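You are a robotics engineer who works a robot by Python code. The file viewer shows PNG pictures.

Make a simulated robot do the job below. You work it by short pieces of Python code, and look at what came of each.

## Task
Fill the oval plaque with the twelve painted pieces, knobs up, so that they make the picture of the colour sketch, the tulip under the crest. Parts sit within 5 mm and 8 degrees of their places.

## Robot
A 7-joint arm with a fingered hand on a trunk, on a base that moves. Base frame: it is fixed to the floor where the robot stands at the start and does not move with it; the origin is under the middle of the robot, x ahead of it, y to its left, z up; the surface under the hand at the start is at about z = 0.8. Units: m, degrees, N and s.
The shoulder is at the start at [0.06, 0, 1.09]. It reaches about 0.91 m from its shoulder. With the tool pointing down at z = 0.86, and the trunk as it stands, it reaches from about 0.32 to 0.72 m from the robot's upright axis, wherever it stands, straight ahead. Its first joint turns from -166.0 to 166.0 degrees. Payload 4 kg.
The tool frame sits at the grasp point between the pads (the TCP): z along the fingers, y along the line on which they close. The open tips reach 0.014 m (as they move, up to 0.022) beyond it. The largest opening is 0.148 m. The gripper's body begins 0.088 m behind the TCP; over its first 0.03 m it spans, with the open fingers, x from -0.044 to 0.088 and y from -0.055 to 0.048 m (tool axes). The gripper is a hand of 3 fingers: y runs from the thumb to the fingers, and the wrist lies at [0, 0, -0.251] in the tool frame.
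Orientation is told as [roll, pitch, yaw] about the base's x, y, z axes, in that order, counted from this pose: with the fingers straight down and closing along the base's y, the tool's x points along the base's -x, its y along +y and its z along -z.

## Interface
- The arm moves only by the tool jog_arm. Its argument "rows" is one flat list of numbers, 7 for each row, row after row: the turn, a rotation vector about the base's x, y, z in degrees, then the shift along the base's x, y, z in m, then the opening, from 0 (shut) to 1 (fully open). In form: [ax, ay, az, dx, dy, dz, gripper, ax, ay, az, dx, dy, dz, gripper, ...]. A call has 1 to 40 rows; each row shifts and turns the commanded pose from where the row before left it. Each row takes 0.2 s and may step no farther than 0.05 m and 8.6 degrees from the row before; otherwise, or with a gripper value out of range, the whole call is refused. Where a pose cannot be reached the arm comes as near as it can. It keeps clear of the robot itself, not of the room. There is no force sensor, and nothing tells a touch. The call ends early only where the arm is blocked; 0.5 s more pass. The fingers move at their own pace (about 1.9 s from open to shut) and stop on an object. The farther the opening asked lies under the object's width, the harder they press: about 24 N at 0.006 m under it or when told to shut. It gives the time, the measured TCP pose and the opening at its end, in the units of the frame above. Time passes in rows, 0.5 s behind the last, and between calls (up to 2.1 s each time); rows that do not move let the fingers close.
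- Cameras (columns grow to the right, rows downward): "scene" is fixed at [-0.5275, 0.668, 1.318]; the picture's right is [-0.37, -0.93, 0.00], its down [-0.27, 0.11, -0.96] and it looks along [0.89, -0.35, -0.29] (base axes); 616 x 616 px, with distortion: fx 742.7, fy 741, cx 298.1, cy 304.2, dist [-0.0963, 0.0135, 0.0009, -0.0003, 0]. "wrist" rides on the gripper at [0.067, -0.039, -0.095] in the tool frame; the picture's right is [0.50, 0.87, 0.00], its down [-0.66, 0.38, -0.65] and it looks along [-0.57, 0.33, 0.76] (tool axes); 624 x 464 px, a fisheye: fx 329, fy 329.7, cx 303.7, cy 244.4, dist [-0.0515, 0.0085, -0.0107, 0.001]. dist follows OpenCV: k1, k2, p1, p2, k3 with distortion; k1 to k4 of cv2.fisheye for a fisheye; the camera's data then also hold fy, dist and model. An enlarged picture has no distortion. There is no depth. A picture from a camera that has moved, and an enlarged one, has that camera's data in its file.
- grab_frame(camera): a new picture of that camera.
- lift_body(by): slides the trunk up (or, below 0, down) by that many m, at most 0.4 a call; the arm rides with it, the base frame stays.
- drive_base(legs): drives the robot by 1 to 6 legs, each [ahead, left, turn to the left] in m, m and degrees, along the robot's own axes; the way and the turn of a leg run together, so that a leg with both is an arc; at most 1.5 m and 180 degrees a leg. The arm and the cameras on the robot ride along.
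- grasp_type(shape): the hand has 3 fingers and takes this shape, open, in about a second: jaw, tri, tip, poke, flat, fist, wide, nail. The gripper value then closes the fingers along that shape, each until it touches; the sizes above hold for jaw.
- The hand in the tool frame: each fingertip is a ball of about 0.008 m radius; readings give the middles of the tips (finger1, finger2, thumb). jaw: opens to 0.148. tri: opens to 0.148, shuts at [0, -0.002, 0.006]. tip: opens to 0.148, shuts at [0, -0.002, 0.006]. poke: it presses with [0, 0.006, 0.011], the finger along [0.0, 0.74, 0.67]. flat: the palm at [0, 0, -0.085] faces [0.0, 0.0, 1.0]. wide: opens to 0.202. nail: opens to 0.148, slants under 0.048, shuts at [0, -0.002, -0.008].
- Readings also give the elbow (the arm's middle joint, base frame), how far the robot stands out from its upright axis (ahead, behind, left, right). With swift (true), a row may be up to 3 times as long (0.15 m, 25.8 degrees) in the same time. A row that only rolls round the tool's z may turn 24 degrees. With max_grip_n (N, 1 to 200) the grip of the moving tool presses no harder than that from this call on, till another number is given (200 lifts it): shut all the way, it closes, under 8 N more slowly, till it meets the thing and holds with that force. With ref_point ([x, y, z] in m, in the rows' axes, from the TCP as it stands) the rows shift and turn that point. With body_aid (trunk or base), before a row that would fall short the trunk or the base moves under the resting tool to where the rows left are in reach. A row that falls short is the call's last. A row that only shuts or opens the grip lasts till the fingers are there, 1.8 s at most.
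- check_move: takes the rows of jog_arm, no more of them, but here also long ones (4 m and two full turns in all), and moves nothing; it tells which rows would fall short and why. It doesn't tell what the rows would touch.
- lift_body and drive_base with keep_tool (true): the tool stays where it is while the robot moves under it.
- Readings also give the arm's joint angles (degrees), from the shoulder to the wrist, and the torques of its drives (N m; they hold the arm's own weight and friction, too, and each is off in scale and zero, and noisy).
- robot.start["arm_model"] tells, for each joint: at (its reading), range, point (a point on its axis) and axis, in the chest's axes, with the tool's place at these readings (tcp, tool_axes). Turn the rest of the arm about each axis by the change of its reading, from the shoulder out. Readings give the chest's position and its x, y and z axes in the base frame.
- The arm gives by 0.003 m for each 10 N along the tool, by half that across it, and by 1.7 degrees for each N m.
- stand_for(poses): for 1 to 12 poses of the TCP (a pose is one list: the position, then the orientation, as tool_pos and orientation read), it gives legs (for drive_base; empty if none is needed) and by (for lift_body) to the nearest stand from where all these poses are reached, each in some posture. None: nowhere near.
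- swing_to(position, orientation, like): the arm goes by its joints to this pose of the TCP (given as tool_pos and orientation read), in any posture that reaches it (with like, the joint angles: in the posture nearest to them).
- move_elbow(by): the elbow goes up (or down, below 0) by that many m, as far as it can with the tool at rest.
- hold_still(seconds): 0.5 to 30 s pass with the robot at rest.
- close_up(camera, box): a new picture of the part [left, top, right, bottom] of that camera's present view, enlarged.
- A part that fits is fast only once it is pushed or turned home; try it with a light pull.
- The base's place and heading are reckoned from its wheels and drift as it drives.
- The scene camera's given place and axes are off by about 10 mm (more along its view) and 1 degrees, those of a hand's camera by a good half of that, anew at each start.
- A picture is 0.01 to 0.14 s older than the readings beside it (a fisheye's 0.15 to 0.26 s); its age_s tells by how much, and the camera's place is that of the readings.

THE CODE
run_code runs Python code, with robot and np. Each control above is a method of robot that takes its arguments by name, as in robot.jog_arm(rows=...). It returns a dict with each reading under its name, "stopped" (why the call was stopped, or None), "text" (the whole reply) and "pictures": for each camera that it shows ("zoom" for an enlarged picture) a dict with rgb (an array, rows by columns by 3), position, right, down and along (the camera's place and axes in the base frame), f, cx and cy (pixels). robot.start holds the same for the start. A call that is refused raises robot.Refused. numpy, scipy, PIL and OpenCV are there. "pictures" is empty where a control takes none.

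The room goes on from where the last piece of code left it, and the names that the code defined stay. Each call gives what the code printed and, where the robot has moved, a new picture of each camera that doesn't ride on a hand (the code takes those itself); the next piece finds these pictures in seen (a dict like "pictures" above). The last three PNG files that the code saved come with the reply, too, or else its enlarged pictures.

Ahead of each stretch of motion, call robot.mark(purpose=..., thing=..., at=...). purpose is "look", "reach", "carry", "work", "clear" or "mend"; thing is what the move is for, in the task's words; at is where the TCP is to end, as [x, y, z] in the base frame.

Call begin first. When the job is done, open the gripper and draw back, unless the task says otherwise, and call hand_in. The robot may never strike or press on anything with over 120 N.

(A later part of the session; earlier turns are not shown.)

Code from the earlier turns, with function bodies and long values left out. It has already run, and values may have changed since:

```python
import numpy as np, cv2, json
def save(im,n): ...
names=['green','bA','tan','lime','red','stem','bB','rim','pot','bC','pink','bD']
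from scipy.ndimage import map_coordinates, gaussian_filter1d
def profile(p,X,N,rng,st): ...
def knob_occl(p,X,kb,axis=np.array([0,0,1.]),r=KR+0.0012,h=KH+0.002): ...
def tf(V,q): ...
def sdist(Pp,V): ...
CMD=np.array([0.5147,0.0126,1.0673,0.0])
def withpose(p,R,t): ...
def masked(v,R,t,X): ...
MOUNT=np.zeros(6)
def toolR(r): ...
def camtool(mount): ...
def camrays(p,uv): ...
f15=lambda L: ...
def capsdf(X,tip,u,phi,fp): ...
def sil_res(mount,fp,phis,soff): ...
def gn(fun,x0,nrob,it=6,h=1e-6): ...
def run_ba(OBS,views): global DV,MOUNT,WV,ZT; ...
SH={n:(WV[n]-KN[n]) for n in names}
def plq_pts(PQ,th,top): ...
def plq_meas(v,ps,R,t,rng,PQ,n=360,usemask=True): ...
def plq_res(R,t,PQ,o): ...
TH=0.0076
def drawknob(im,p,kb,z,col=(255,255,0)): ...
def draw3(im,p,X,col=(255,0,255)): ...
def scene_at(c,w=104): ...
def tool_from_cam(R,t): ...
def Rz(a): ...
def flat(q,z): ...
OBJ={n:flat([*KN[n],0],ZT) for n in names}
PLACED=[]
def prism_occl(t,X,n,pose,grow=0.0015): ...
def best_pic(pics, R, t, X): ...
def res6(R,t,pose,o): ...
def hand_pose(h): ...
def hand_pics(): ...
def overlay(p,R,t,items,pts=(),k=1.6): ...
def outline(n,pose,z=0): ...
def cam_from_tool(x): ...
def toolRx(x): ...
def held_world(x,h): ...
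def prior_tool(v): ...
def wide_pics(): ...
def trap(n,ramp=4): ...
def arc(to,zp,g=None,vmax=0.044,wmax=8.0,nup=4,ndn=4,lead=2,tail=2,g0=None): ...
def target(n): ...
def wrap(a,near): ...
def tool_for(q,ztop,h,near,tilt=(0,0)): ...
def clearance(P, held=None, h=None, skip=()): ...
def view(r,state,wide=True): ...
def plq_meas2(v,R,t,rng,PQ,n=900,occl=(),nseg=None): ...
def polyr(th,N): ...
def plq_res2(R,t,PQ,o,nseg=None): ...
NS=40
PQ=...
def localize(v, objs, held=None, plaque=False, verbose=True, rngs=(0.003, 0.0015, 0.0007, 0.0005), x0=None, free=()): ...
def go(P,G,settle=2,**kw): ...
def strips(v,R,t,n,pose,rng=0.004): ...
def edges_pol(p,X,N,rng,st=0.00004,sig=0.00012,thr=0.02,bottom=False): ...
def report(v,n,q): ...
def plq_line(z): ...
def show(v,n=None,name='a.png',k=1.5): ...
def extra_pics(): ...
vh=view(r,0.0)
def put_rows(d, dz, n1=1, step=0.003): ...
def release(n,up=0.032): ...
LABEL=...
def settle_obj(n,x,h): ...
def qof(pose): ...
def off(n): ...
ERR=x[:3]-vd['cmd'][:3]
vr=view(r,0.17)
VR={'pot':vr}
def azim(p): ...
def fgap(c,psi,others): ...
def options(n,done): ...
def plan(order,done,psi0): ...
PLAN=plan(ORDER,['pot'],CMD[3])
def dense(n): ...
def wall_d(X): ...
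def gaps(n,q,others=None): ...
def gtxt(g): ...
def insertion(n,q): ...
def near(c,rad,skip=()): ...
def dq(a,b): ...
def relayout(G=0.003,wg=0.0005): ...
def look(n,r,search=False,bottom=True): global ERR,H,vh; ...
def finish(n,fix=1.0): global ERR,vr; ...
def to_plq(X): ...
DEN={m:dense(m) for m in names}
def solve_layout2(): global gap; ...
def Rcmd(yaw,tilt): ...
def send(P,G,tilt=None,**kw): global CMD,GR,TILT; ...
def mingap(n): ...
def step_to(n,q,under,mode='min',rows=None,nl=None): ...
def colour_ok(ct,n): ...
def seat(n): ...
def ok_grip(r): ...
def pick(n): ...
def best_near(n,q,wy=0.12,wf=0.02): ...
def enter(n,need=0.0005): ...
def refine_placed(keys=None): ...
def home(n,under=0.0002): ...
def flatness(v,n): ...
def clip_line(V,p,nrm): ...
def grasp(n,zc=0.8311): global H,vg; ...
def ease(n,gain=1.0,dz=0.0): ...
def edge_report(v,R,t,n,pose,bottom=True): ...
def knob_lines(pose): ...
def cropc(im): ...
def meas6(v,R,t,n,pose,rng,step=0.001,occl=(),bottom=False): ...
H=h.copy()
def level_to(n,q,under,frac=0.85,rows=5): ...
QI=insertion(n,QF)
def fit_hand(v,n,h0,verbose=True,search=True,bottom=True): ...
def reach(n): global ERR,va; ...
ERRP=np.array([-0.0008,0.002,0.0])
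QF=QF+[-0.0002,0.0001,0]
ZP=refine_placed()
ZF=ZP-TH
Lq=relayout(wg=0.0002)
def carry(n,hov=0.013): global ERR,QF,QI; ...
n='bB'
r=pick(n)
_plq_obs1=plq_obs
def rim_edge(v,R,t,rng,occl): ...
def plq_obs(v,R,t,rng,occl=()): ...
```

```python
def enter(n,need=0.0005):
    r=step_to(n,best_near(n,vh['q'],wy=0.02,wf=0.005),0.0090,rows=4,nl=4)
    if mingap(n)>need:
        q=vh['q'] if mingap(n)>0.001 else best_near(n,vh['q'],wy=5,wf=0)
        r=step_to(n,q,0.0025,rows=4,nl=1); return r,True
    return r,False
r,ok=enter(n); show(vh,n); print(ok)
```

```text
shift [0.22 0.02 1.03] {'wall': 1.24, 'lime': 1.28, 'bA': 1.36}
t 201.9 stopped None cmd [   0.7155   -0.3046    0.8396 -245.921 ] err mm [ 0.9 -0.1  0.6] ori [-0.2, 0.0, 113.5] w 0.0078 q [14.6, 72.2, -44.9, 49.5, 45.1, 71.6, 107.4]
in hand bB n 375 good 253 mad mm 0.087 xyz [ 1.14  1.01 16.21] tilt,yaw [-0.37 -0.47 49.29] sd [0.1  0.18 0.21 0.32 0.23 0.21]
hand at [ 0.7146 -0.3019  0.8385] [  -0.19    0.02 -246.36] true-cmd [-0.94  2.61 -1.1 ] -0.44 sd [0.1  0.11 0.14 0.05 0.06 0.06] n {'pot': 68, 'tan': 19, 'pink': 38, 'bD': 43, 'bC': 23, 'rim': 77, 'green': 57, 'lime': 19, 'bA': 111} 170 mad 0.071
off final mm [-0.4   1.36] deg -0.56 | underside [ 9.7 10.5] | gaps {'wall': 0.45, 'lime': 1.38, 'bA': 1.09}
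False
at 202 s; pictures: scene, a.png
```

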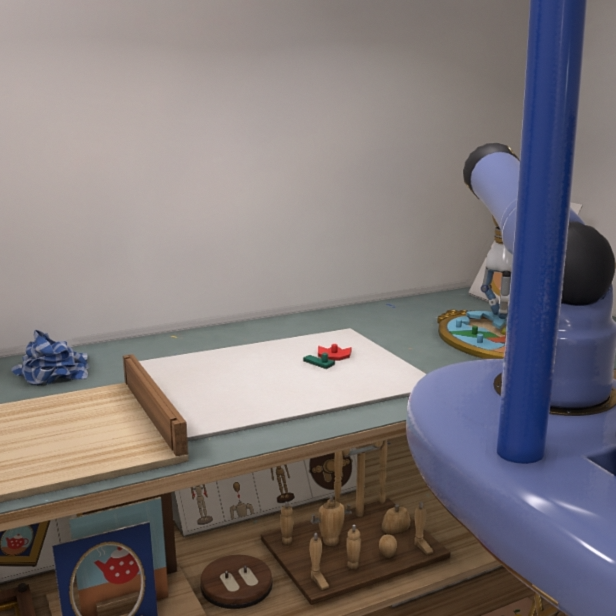

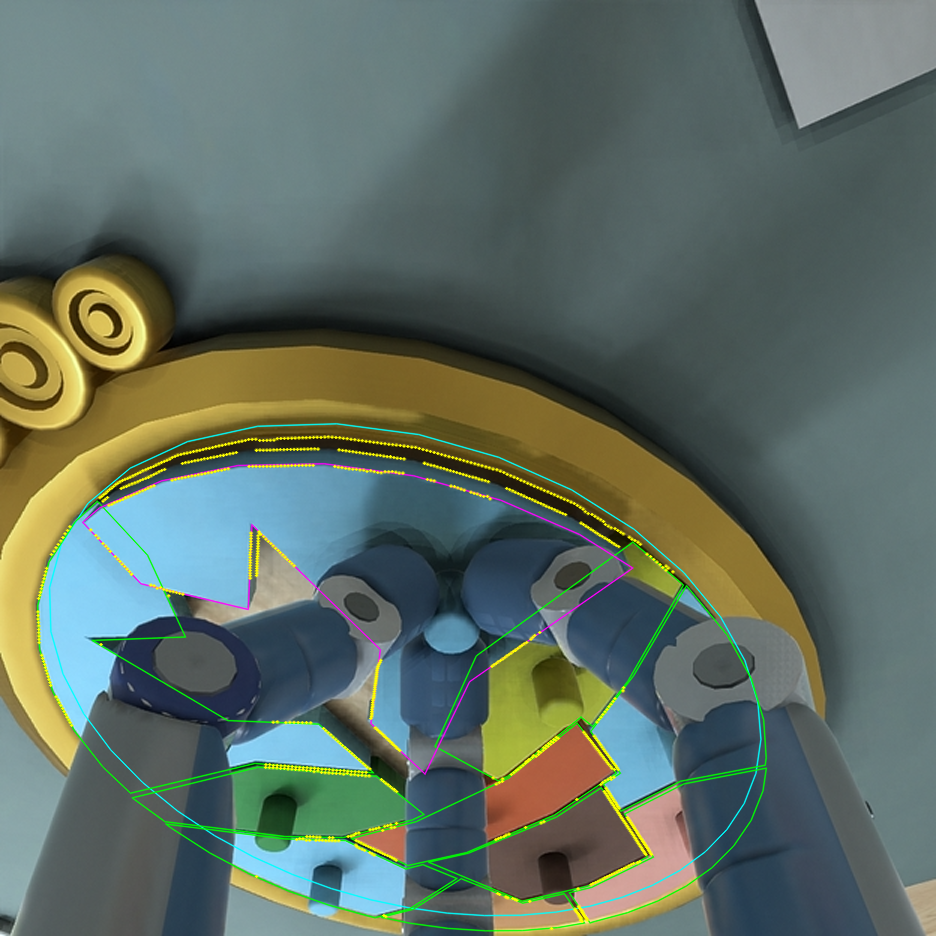

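```python
def score_loc(v):
    R,t=cam_from_tool(v['x']); r=np.concatenate([res6(R,t,v['free'].get(m,OBJ[m]),o) for m,o in v['O'].items()]+[plq_res2(R,t,PQ,v['op'],NS)[0]])/0.00015
    return np.sum(1/(1+r*r))
def localize_ms(v,objs,held=None,free=()):
    xp=prior_tool(v); best=None; starts=[(None,(0.003,0.0015,0.0007,0.0005))]+[(xp+np.r_[a*1e-3,b*1e-3,c*1e-3,0,0,np.radians(w)],(0.0012,0.0007,0.0005)) for a,b,c,w in ((0,0,0,0),(0,0,0,0.4),(0,0,0,-0.4),(0.6,0,0,0),(-0.6,0,0,0),(0,0.6,0,0),(0,-0.6,0,0),(0,0,0.8,0))]
    for x0,rngs in starts:
        w=dict(v); localize(w,objs,held,plaque=True,verbose=False,rngs=rngs,x0=x0,free=free); sc=score_loc(w)
        if best is None or sc>best[0]: best=(sc,w['x'])
    return localize(v,objs,held,plaque=True,rngs=(0.0007,0.0005),x0=best[1],free=free)
def look(n,r,search=False,bottom=True,reuse=False):
    global H,ERR,vh
    if not reuse: vh=view(r,0.0); vh['pics']+=extra_pics()
    H,o=fit_hand(vh,n,H,search=search,bottom=bottom)
    x=localize_ms(vh,[m for m in PLACED if m!=n],(n,H)); ERR=x[:3]-CMD[:3]
    Ro,to=held_world(x,H); mid=to-Ro[:,2]*TH/2; vh['q']=np.array([mid[0],mid[1],np.arctan2(Ro[1,0],Ro[0,0])]); vh['zb']=outline(n,(Ro,to),-TH)[:,2]-ZF
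    d=dq(vh['q'],QF); print('off final mm',np.round(d[:2]*1000,2),'deg',round(np.degrees(d[2]),2),'| underside',np.round(np.array([vh['zb'].min(),vh['zb'].max()])*1000,1),'| gaps',gtxt(gaps(n,vh['q'])))
ERR=np.array([-0.0012,0.002,-0.0008]); look(n,r,reuse=True); show(vh,n)
```

```text
in hand bB n 374 good 253 mad mm 0.085 xyz [ 1.14  1.01 16.21] tilt,yaw [-0.38 -0.47 49.29] sd [0.1  0.18 0.21 0.32 0.23 0.21]
hand at [ 0.7147 -0.3021  0.8389] [  -0.02    0.04 -246.33] true-cmd [-0.84  2.48 -0.7 ] -0.4 sd [0.09 0.09 0.11 0.04 0.04 0.05] n {'pot': 112, 'tan': 56, 'pink': 92, 'bD': 56, 'bC': 68, 'rim': 115, 'green': 69, 'lime': 39, 'bA': 108} 173 mad 0.069
off final mm [-0.35  1.2 ] deg -0.52 | underside [10. 11.] | gaps {'wall': 0.42, 'lime': 1.43, 'bA': 1.21}
at 202 s; pictures: a.png
```

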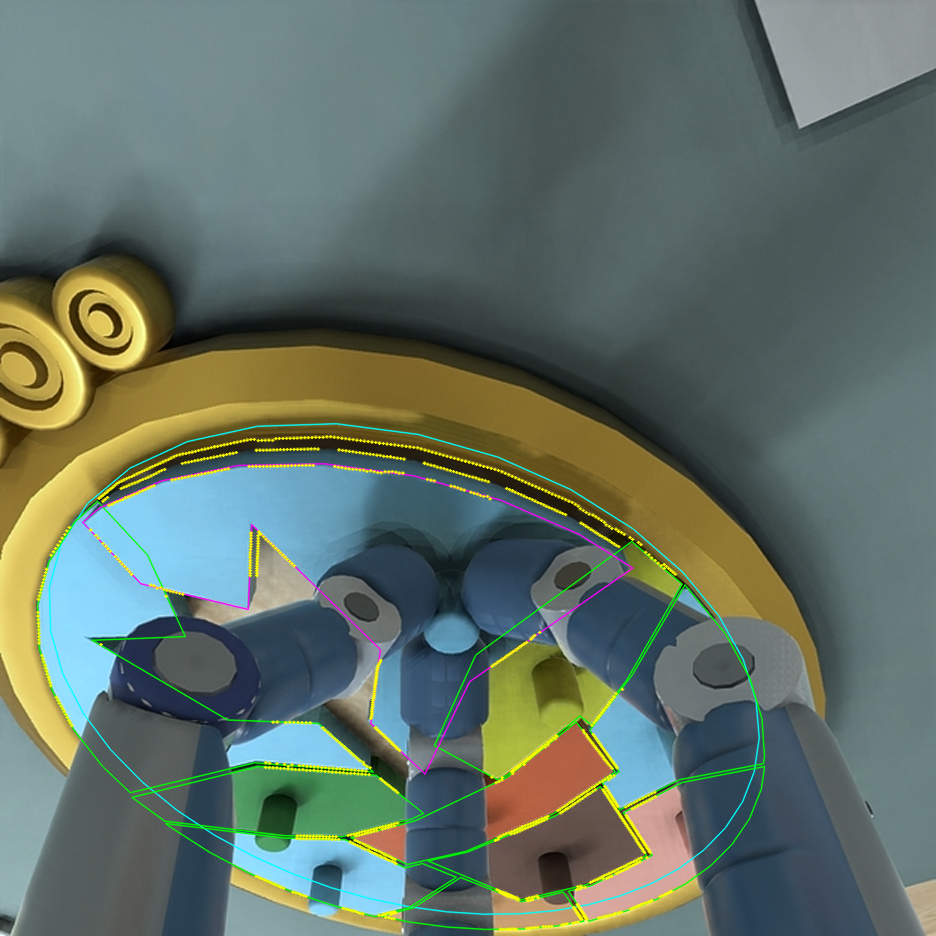

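```python
r=step_to(n,best_near(n,vh['q'],wy=0.1,wf=0),0.003,rows=6,nl=2); show(vh,n)
```

```text
shift [-0.4  -0.38  0.51] {'wall': 1.24, 'lime': 1.27, 'bA': 1.36}
t 203.6 stopped None cmd [   0.7153   -0.3048    0.8326 -245.4085] err mm [ 0.4 -0.9 -0.1] ori [-0.2, 0.0, 114.1] w 0.0079 q [14.8, 72.7, -44.5, 49.6, 45.2, 70.9, 106.7]
in hand bB n 246 good 197 mad mm 0.04 xyz [ 0.85  1.15 16.31] tilt,yaw [-1.73  0.8  49.55] sd [0.11 0.17 0.18 0.31 0.21 0.22]
hand at [ 0.7139 -0.3027  0.8322] [  -0.      0.03 -245.79] true-cmd [-1.41  2.08 -0.38] -0.38 sd [0.09 0.11 0.1  0.04 0.04 0.05] n {'pot': 107, 'tan': 42, 'pink': 96, 'bD': 60, 'bC': 69, 'rim': 115, 'green': 69, 'lime': 33, 'bA': 124} 107 mad 0.085
off final mm [-1.58  0.33] deg 0.27 | underside [0.9 4.9] | gaps {'wall': 1.08, 'lime': 0.29, 'bA': 1.8}
at 204 s; pictures: scene, a.png
```

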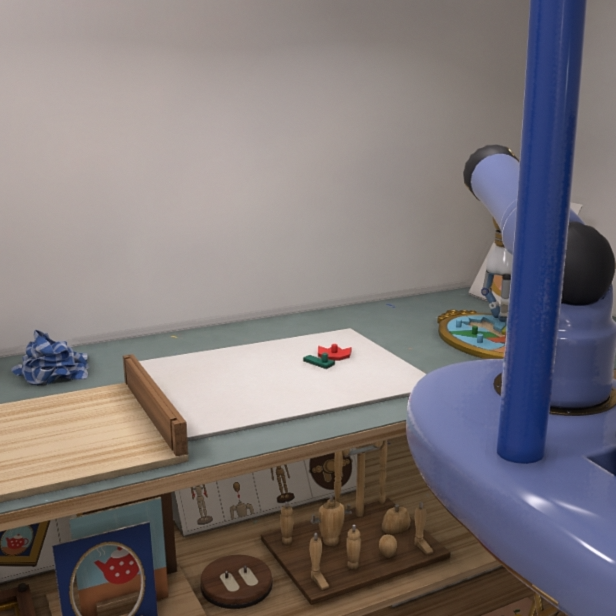

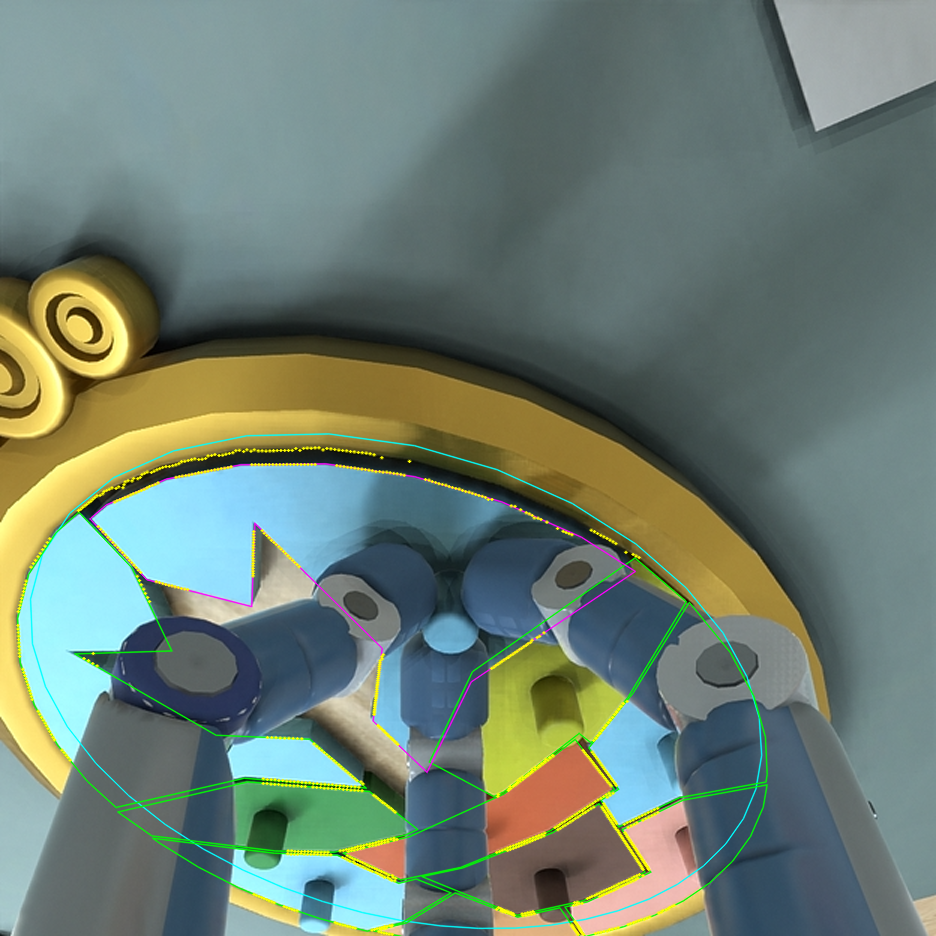

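```python
r=home(n,0.0003); show(vh,n)
```

```text
t 205.3 stopped None cmd [   0.7166   -0.3051    0.8302 -245.6736] err mm [ 2.1 -0.5  2.2] ori [-0.2, 0.0, 114.1] w 0.0079 q [15.1, 73.2, -44.4, 48.7, 45.2, 71.1, 107.1]
in hand bB n 248 good 223 mad mm 0.034 xyz [ 0.77  0.91 16.28] tilt,yaw [-0.89  0.55 49.92] sd [0.11 0.16 0.18 0.28 0.21 0.21]
hand at [ 0.7155 -0.3032  0.8303] [  -0.04    0.03 -245.83] true-cmd [-1.1   1.85  0.04] -0.16 sd [0.1  0.1  0.1  0.04 0.04 0.05] n {'pot': 110, 'tan': 44, 'pink': 92, 'bD': 62, 'bC': 70, 'rim': 113, 'green': 70, 'lime': 33, 'bA': 131} 88 mad 0.073
off final mm [0.38 0.16] deg 0.61 | underside [0.2 2.3] | gaps {'wall': -0.03, 'lime': 1.51, 'bA': 1.3}
worst point off mm 0.82
at 205 s; pictures: scene, a.png
```

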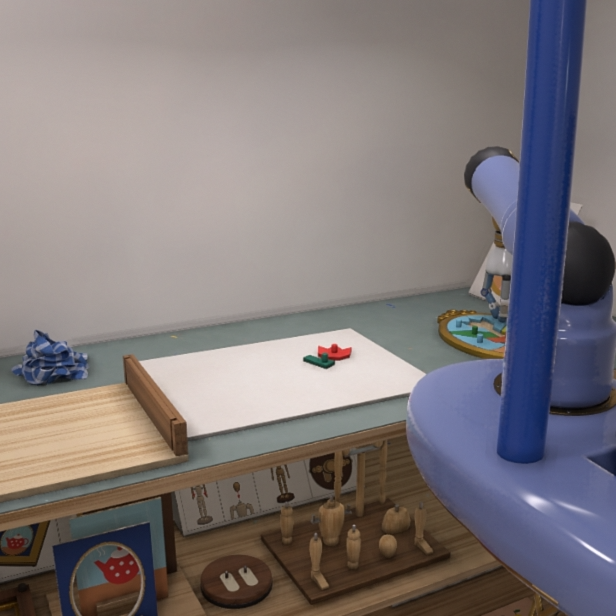

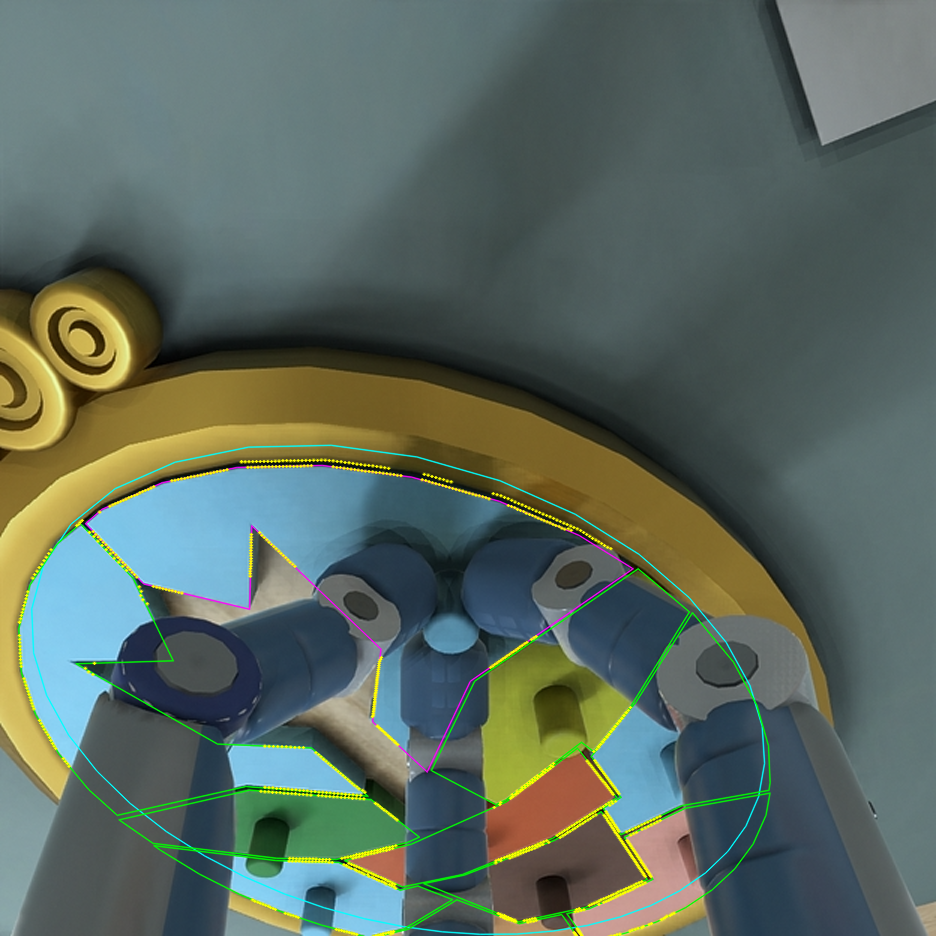

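```python
r=ease(n,gain=0.9,dz=-0.0012)
def finish(n,fix=1.0):
    global vr,ERR
    d=dq(vh['q'],QF)*fix; dz=min(max(vh['zb'].mean(),0),0.001)
    A=CMD+[-d[0],-d[1],-dz,-np.degrees(d[2])]; OBJ[n]=flat(vh['q']-d*0.5,ZP)
    if n not in PLACED: PLACED.append(n)
    robot.mark(purpose='clear',thing=LABEL[n],at=[float(A[0]),float(A[1]),float(A[2]+0.032)])
    s=trap(5,2)[1:]; pre=[A,A] if np.abs(d*[1e3,1e3,57]).max()>0.01 else []
    P=pre+[A]+[A+[0,0,0.032*k,0] for k in s]; r=go(P,[0.0]*len(pre)+[0.17]*(len(P)-len(pre)))
    vr=view(r,0.17); vr['pics']+=extra_pics(); nb=[m for m in PLACED if m!=n]
    x=localize_ms(vr,nb); x=localize(vr,nb,plaque=True,free=[n],rngs=(0.001,0.0007,0.0005),x0=x); OBJ[n]=vr['free'][n]; VR[n]=vr
    print(n,'lies: off nominal',off(n),'off final',np.round(dq(qof(OBJ[n]),QF)*[1e3,1e3,57.3],2),gtxt(gaps(n,qof(OBJ[n])))); return r
def preview():
    Lq=relayout(wg=0.0002)
    for m,qq in Lq.items():
        X=tf(DEN[m],qq); g={'wall':wall_d(X).min()}
        for k in names:
            if k!=m: g[k]=sdist(X,tf(SH[k],Lq[k] if k in Lq else qof(OBJ[k])))[0].min()
        print(m,np.round(dq(qq,target(m))*[1e3,1e3,57.3],2),gtxt(g))
if np.linalg.norm(tf(SH[n],vh['q'])-tf(SH[n],QF),axis=1).max()<0.0009 and vh['zb'].max()<0.002:
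    r=finish(n,fix=0.0); flatness(vr,n); show(vr); ZP=refine_placed(); ZF=ZP-TH; preview()
else: show(vh,n)
```

```text
t 206.2 stopped None cmd [   0.7162   -0.3052    0.829  -246.2185] err mm [ 0.7 -0.8  1.5] ori [-0.2, 0.0, 113.5] w 0.0078 q [15.1, 73.4, -44.4, 48.6, 45.3, 71.0, 107.6]
in hand bB n 244 good 218 mad mm 0.037 xyz [ 0.7   1.07 16.21] tilt,yaw [-0.17  0.16 50.18] sd [0.11 0.16 0.18 0.29 0.21 0.21]
hand at [ 0.7156 -0.3032  0.829 ] [  -0.03    0.03 -246.34] true-cmd [-0.63  1.97 -0.04] -0.12 sd [0.1  0.09 0.1  0.04 0.04 0.05] n {'pot': 111, 'tan': 47, 'pink': 84, 'bD': 60, 'bC': 66, 'rim': 114, 'green': 68, 'lime': 43, 'bA': 126} 88 mad 0.075
off final mm [0.44 0.3 ] deg 0.36 | underside [0.1 0.6] | gaps {'wall': 0.13, 'lime': 1.93, 'bA': 1.37}
worst point off mm 0.7
t 208.8 stopped None cmd [   0.7162   -0.3052    0.8607 -246.2185] err mm [-0.   0.8 -0.2] ori [-0.2, 0.0, 113.5] w 0.0247 q [14.1, 70.8, -47.0, 49.2, 45.9, 74.2, 107.2]
hand at [ 0.7149 -0.3019  0.8603] [  -0.03    0.05 -246.29] true-cmd [-1.38  3.33 -0.38] -0.07 sd [0.1  0.09 0.14 0.04 0.05 0.04] n {'pot': 108, 'tan': 43, 'pink': 114, 'bD': 66, 'bC': 89, 'rim': 113, 'green': 91, 'lime': 53, 'bA': 111} 89 mad 0.09
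hand at [ 0.7148 -0.3019  0.8602] [  -0.01    0.02 -246.28] true-cmd [-1.4   3.34 -0.5 ] -0.07 sd [0.1  0.09 0.13 0.04 0.04 0.04] n {'pot': 108, 'tan': 51, 'pink': 114, 'bD': 67, 'bC': 89, 'rim': 114, 'green': 91, 'lime': 53, 'bA': 112, 'bB': 160} 88 mad 0.08
   bB moved [-0.92  0.34] -0.63 sd [0.13 0.1  0.12]
bB lies: off nominal (array([ 0.3 , -0.13]), np.float64(-0.26)) off final [-0.48  0.64 -0.27] {'wall': 0.68, 'lime': 1.35, 'bA': 1.65}
  flat? bB n 278 dz 0.28 tilt [0.   0.01] sd [0.31 0.27 0.37]
joint: mad 0.049 top z 0.81227 ZP 0.81236
   pot change [-0.04 -0.01 -0.05] off nominal (array([ 0.32, -0.19]), np.float64(-0.41))
   tan change [-0.01  0.07 -0.01] off nominal (array([0.01, 0.01]), np.float64(-0.07))
   pink change [-0.09 -0.03 -0.06] off nominal (array([-0.03, -0.67]), np.float64(0.29))
   bD change [-0.08 -0.07 -0.03] off nominal (array([ 0.8 , -0.43]), np.float64(-0.26))
   bC change [ 0.05  0.04 -0.04] off nominal (array([0.06, 1.08]), np.float64(-0.31))
   rim change [-0.01  0.12 -0.11] off nominal (array([ 0.16, -0.18]), np.float64(0.4))
   green change [ 0.09 -0.04 -0.06] off nominal (array([0.36, 0.31]), np.float64(0.33))
   lime change [-0.09 -0.13 -0.02] off nominal (array([ 0.08, -0.76]), np.float64(0.11))
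   bA change [ 0.18 -0.14 -0.09] off nominal (array([ 1.2, -0.2]), np.float64(-0.21))
   bB change [-0.07 -0.02 -0.03] off nominal (array([ 0.24, -0.15]), np.float64(-0.29))
   pot {'tan': 1.23, 'pink': 1.71, 'bD': 1.24, 'bC': 2.93, 'rim': 0.71}
   tan {'wall': 1.22, 'pot': 1.23, 'pink': 2.25, 'bC': 1.14}
   pink {'wall': 0.61, 'pot': 1.71, 'tan': 2.25, 'bD': 1.8}
   bD {'wall': 0.48, 'pot': 1.24, 'pink': 1.8, 'rim': 0.91, 'lime': 0.42}
   bC {'wall': -0.07, 'pot': 2.93, 'tan': 1.14, 'rim': 1.73, 'green': 1.66}
   rim {'pot': 0.71, 'bD': 0.91, 'bC': 1.73, 'green': 1.68, 'lime': 0.71}
   green {'wall': 0.35, 'bC': 1.66, 'rim': 1.68, 'bA': 1.87}
   lime {'wall': 0.42, 'bD': 0.42, 'rim': 0.71, 'bB': 1.38}
   bA {'wall': 0.18, 'green': 1.87, 'bB': 1.53}
   bB {'wall': 0.71, 'lime': 1.38, 'bA': 1.53}
red [ 0.81 -0.17 -0.36] {'bA': 0.99, 'stem': 1.67, 'bB': 0.93}
stem [ 0.55 -0.19  0.32] {'green': 1.64, 'bA': 1.24, 'lime': 1.76, 'red': 1.68, 'bB': 0.58, 'rim': 1.64}
at 209 s; pictures: scene, a.png
```

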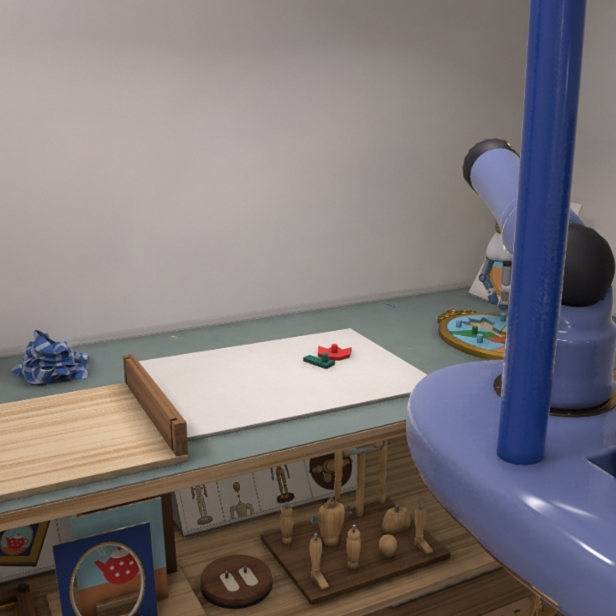

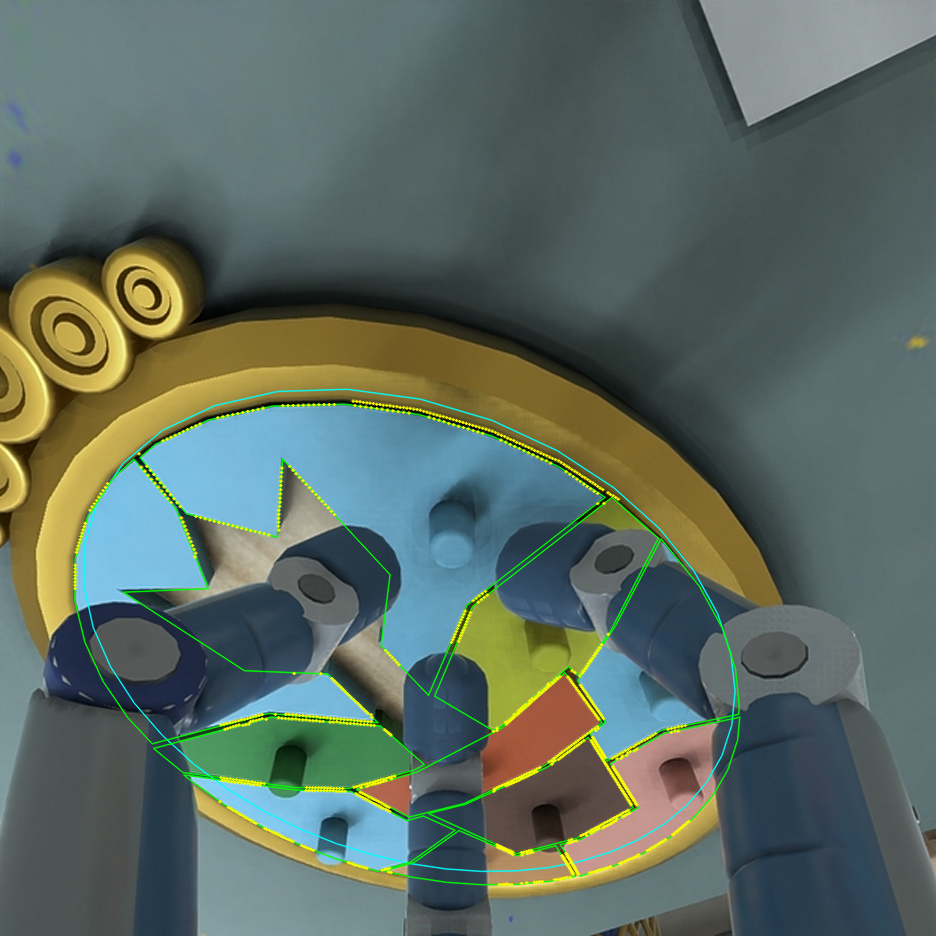

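```python
n='red'; r=pick(n); show(vh,n)
```

```text
16 (np.float64(0.0119), ('finger-knob', 'red', 15))
t 212.5 stopped None cmd [   0.6768    0.1141    0.8529 -185.    ] err mm [ 1.3  0.4 -1.6] ori [0.2, 0.0, 174.5] w 0.0247 q [-35.8, 49.1, -36.9, 93.3, 35.9, 49.9, 80.2]
hand at [0.676  0.1157 0.8513] [   0.22    0.13 -185.11] true-cmd [-0.75  1.61 -1.61] -0.11 sd [0.21 0.16 0.39 0.12 0.12 0.2 ] n {'red': 107}  mad 0.111
knob from tool axis mm [  1.25  -0.11 -36.69]
t 215.1 stopped None cmd [   0.6784    0.1146    0.8311 -185.    ] err mm [ 1.2  0.2 -1.3] ori [0.2, 0.0, 174.5] w 0.0078 q [-34.7, 51.5, -35.5, 92.7, 37.2, 48.0, 79.5]
[[0.0095, 0.0064, 0.0063], [-0.0104, 0.0062, 0.0062], [-0.0012, -0.012, 0.0063]]
in hand red n 237 good 181 mad mm 0.06 xyz [ 0.09 -0.52 15.94] tilt,yaw [  0.17  -0.67 185.51] sd [0.14 0.11 0.3  0.4  0.44 0.23]
final-nominal [ 0.81 -0.17 -0.36] {'bA': 0.99, 'bB': 0.93} 
insert-final [-0.07 -0.05  0.35] {'bA': 1.01, 'bB': 0.99}
19 (np.float64(0.0182), ('piece-knob', 'bA', 18))
t 219.4 stopped None cmd [   0.7176   -0.2507    0.8412 -154.488 ] err mm [ 0.6 -0.3 -0. ] ori [0.1, 0.1, -155.0] w 0.0077 q [13.2, 62.8, -28.5, 61.3, 28.8, 62.0, 23.5]
in hand red n 243 good 185 mad mm 0.056 xyz [ 0.22 -0.51 15.68] tilt,yaw [  0.34  -0.19 185.5 ] sd [0.14 0.1  0.3  0.4  0.48 0.24]
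hand at [ 0.7163 -0.2481  0.8405] [   0.11    0.19 -154.82] true-cmd [-1.27  2.66 -0.71] -0.34 sd [0.06 0.06 0.08 0.04 0.03 0.03] n {'pot': 69, 'tan': 114, 'pink': 72, 'bD': 73, 'bC': 174, 'rim': 79, 'green': 125, 'lime': 84, 'bA': 140, 'bB': 91} 4 mad 0.095
off final mm [-0.24  0.74] deg 0.01 | underside [12.4 12.7] | gaps {'bA': 0.33, 'bB': 0.84}
piece tilt [ 0.1  -0.21]
at 219 s; pictures: scene, r.png, g.png, a.png
```

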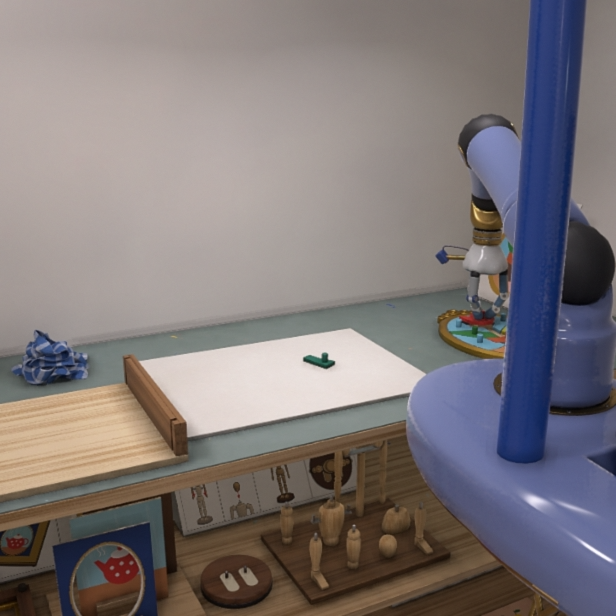

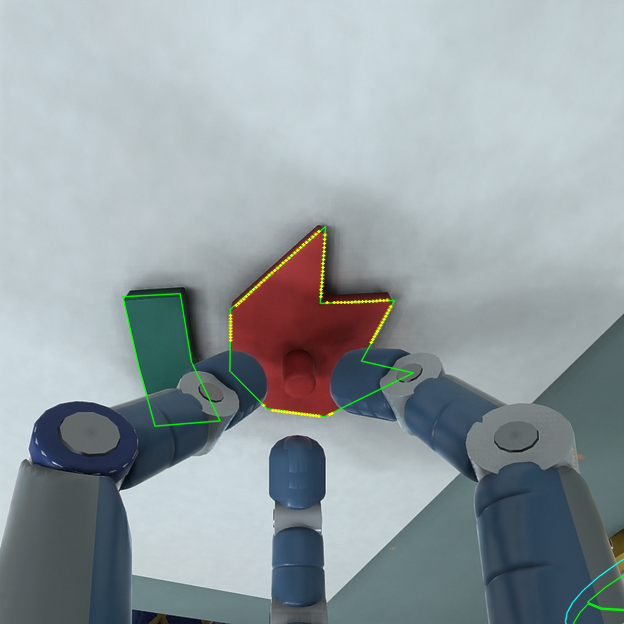

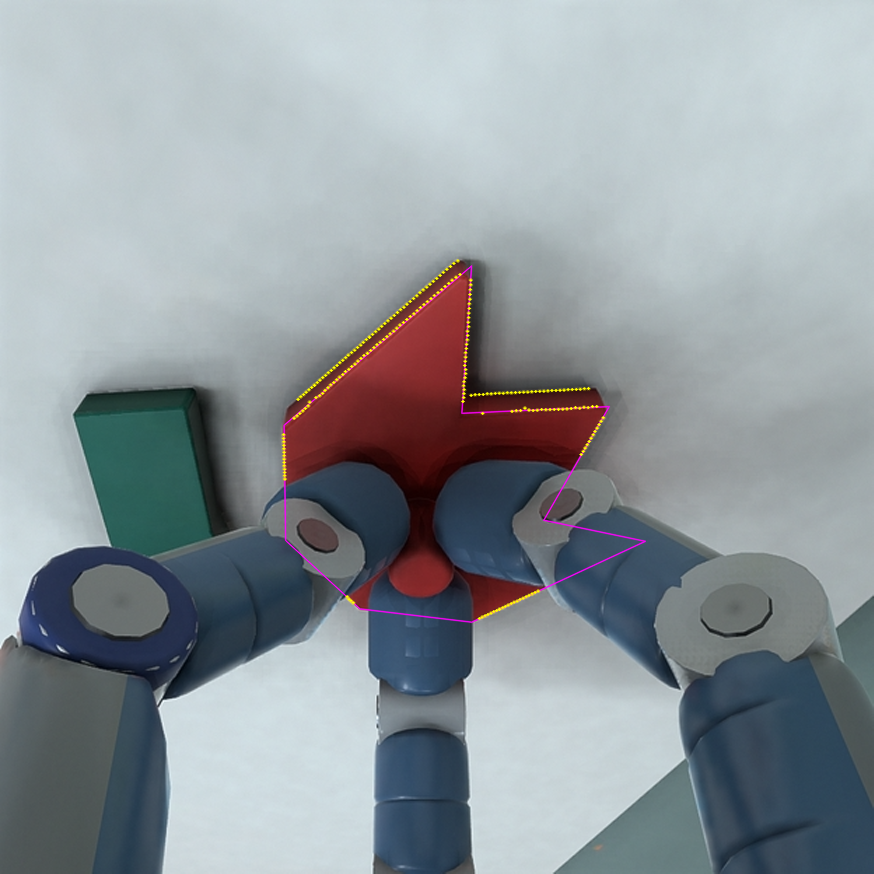

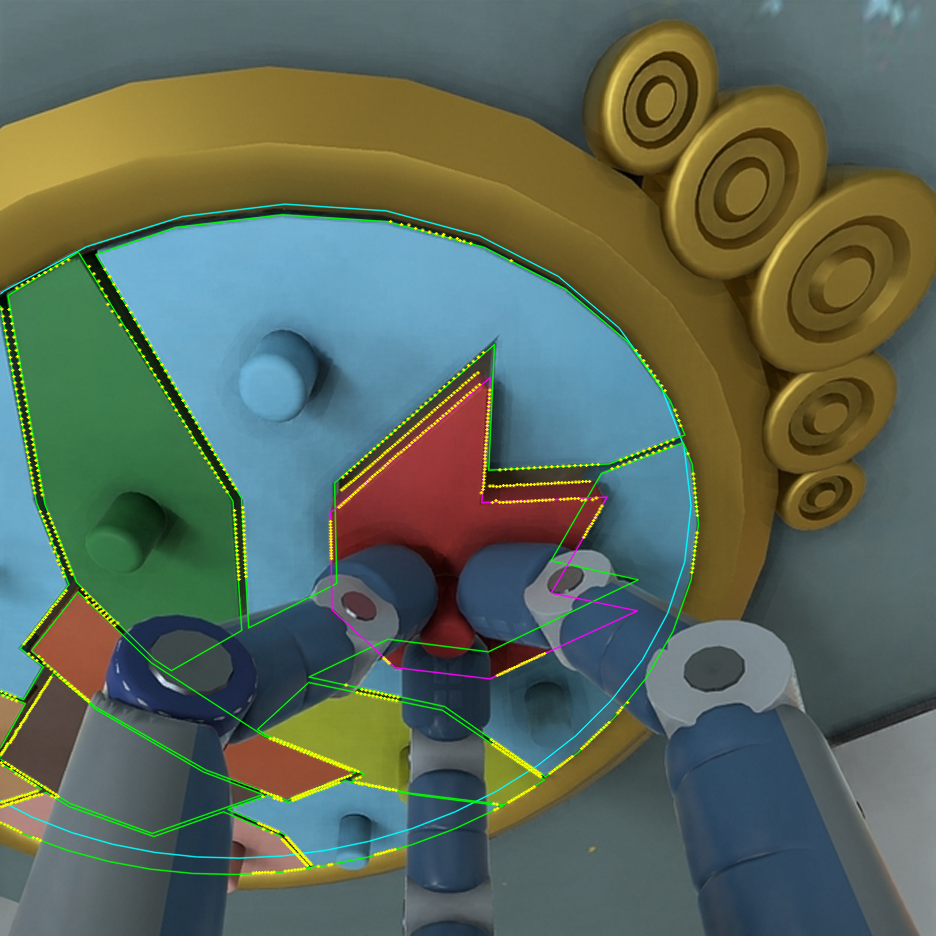

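```python
r,ok=enter(n); print(ok); show(vh,n)
```

```text
shift [ 0.16 -0.8   0.36] {'bA': 1.0, 'bB': 1.0}
t 220.7 stopped None cmd [   0.7177   -0.2512    0.8378 -154.1323] err mm [ 0.9 -1.4 -0.2] ori [0.1, 0.1, -154.5] w 0.0078 q [13.4, 63.2, -28.3, 61.2, 28.7, 61.7, 23.0]
in hand red n 244 good 187 mad mm 0.059 xyz [ 0.33 -0.55 15.57] tilt,yaw [  0.41  -0.11 186.06] sd [0.14 0.1  0.3  0.4  0.46 0.24]
hand at [ 0.7164 -0.2489  0.8373] [   0.17    0.21 -154.31] true-cmd [-1.28  2.32 -0.54] -0.18 sd [0.06 0.07 0.07 0.04 0.03 0.03] n {'pot': 72, 'tan': 115, 'pink': 68, 'bD': 68, 'bC': 174, 'rim': 77, 'green': 125, 'lime': 84, 'bA': 121, 'bB': 95} 10 mad 0.1
off final mm [-0.06 -0.01] deg 1.08 | underside [9.3 9.6] | gaps {'bA': 0.53, 'bB': 0.4}
False
at 221 s; pictures: scene, a.png
```

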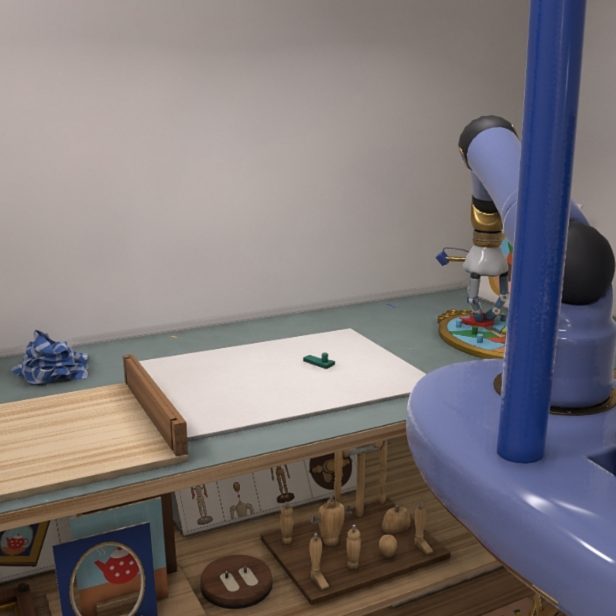

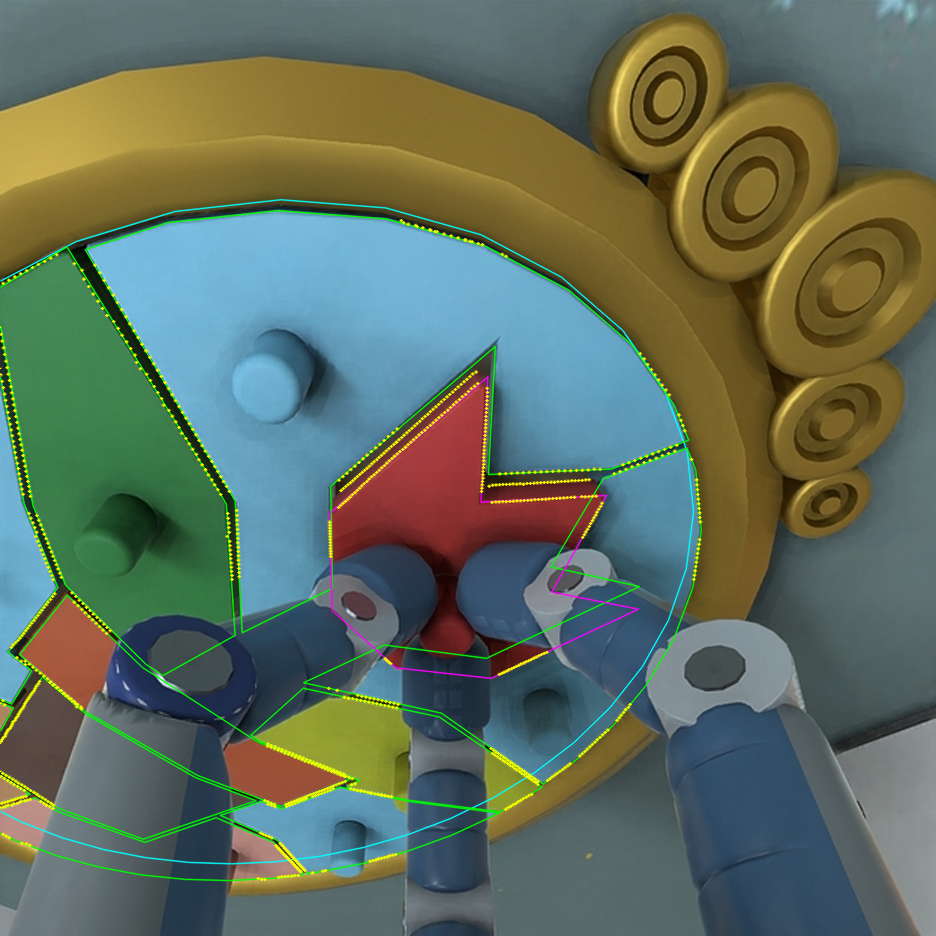

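```python
r=step_to(n,best_near(n,vh['q'],wy=0.1,wf=0),0.003,rows=6,nl=2); print('tilt',np.round(np.degrees(held_world(vh['x'],H)[0][:2,2]),2)); show(vh,n)
```

```text
shift [-0.21 -0.21 -0.47] {'bA': 1.0, 'bB': 1.02}
t 222.4 stopped None cmd [   0.7176   -0.2514    0.8315 -154.5994] err mm [ 0.   0.7 -0.3] ori [0.1, 0.2, -155.0] w 0.0081 q [13.4, 63.7, -28.1, 61.5, 28.9, 60.9, 23.3]
in hand red n 163 good 126 mad mm 0.043 xyz [ 0.27 -0.69 15.36] tilt,yaw [ -0.    -0.23 185.17] sd [0.14 0.13 0.23 0.33 0.37 0.25]
hand at [ 0.7156 -0.2485  0.8303] [   0.14    0.21 -154.82] true-cmd [-1.97  2.86 -1.19] -0.22 sd [0.06 0.06 0.08 0.03 0.03 0.03] n {'pot': 71, 'tan': 107, 'pink': 74, 'bD': 65, 'bC': 174, 'rim': 80, 'green': 120, 'lime': 106, 'bA': 146, 'bB': 75} 6 mad 0.095
off final mm [-0.97  0.41] deg -0.32 | underside [2.6 2.8] | gaps {'bA': -0.06, 'bB': 0.95}
tilt [-0.04  0.14]
at 222 s; pictures: scene, a.png
```

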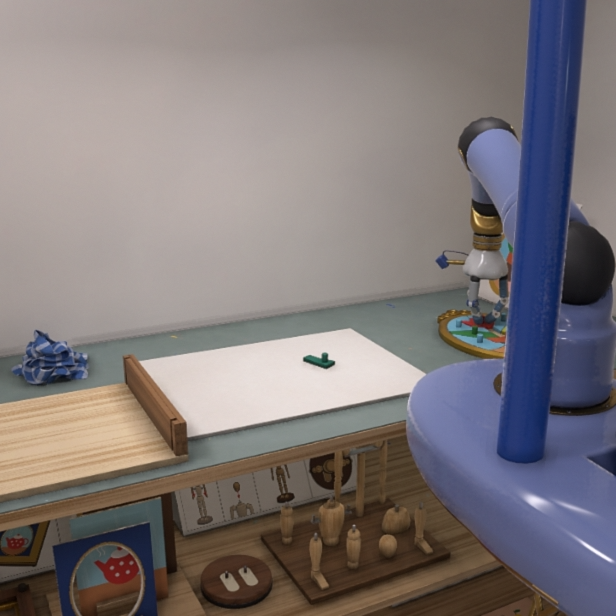

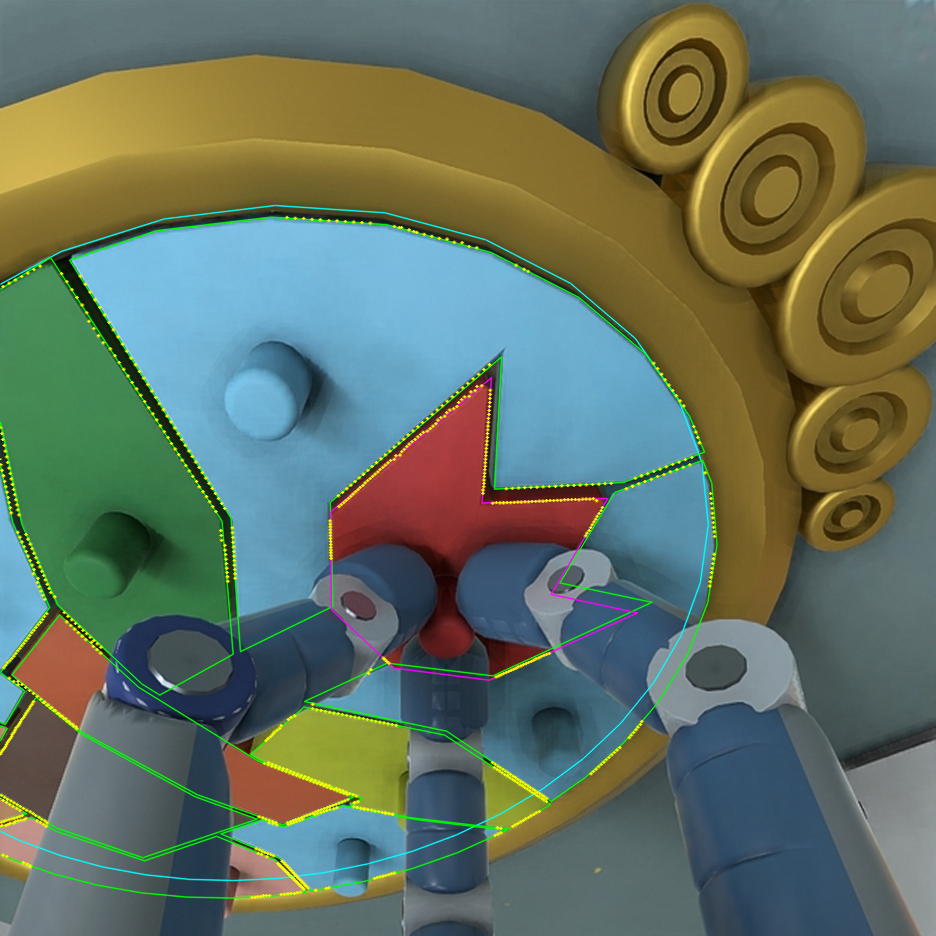

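```python
r=home(n,0.0003); print('tilt',np.round(np.degrees(held_world(vh['x'],H)[0][:2,2]),2)); show(vh,n)
```

```text
t 224.1 stopped None cmd [   0.7183   -0.2517    0.8291 -154.2818] err mm [-1.4 -0.3  0.8] ori [0.1, 0.1, -154.5] w 0.0081 q [13.6, 64.1, -28.0, 60.8, 28.8, 61.2, 23.0]
in hand red n 164 good 130 mad mm 0.051 xyz [ 0.36 -0.78 15.24] tilt,yaw [ -0.12  -0.25 185.21] sd [0.14 0.13 0.23 0.33 0.39 0.26]
hand at [ 0.7165 -0.2497  0.8287] [   0.09    0.12 -154.33] true-cmd [-1.82  1.99 -0.41] -0.05 sd [0.07 0.06 0.08 0.03 0.03 0.03] n {'pot': 72, 'tan': 115, 'pink': 69, 'bD': 50, 'bC': 174, 'rim': 90, 'green': 122, 'lime': 100, 'bA': 144, 'bB': 82} 15 mad 0.11
off final mm [-0.12 -0.65] deg 0.21 | underside [1.  1.3] | gaps {'bA': 1.04, 'bB': 0.5}
worst point off mm 0.76
tilt [0.03 0.25]
at 224 s; pictures: scene, a.png
```

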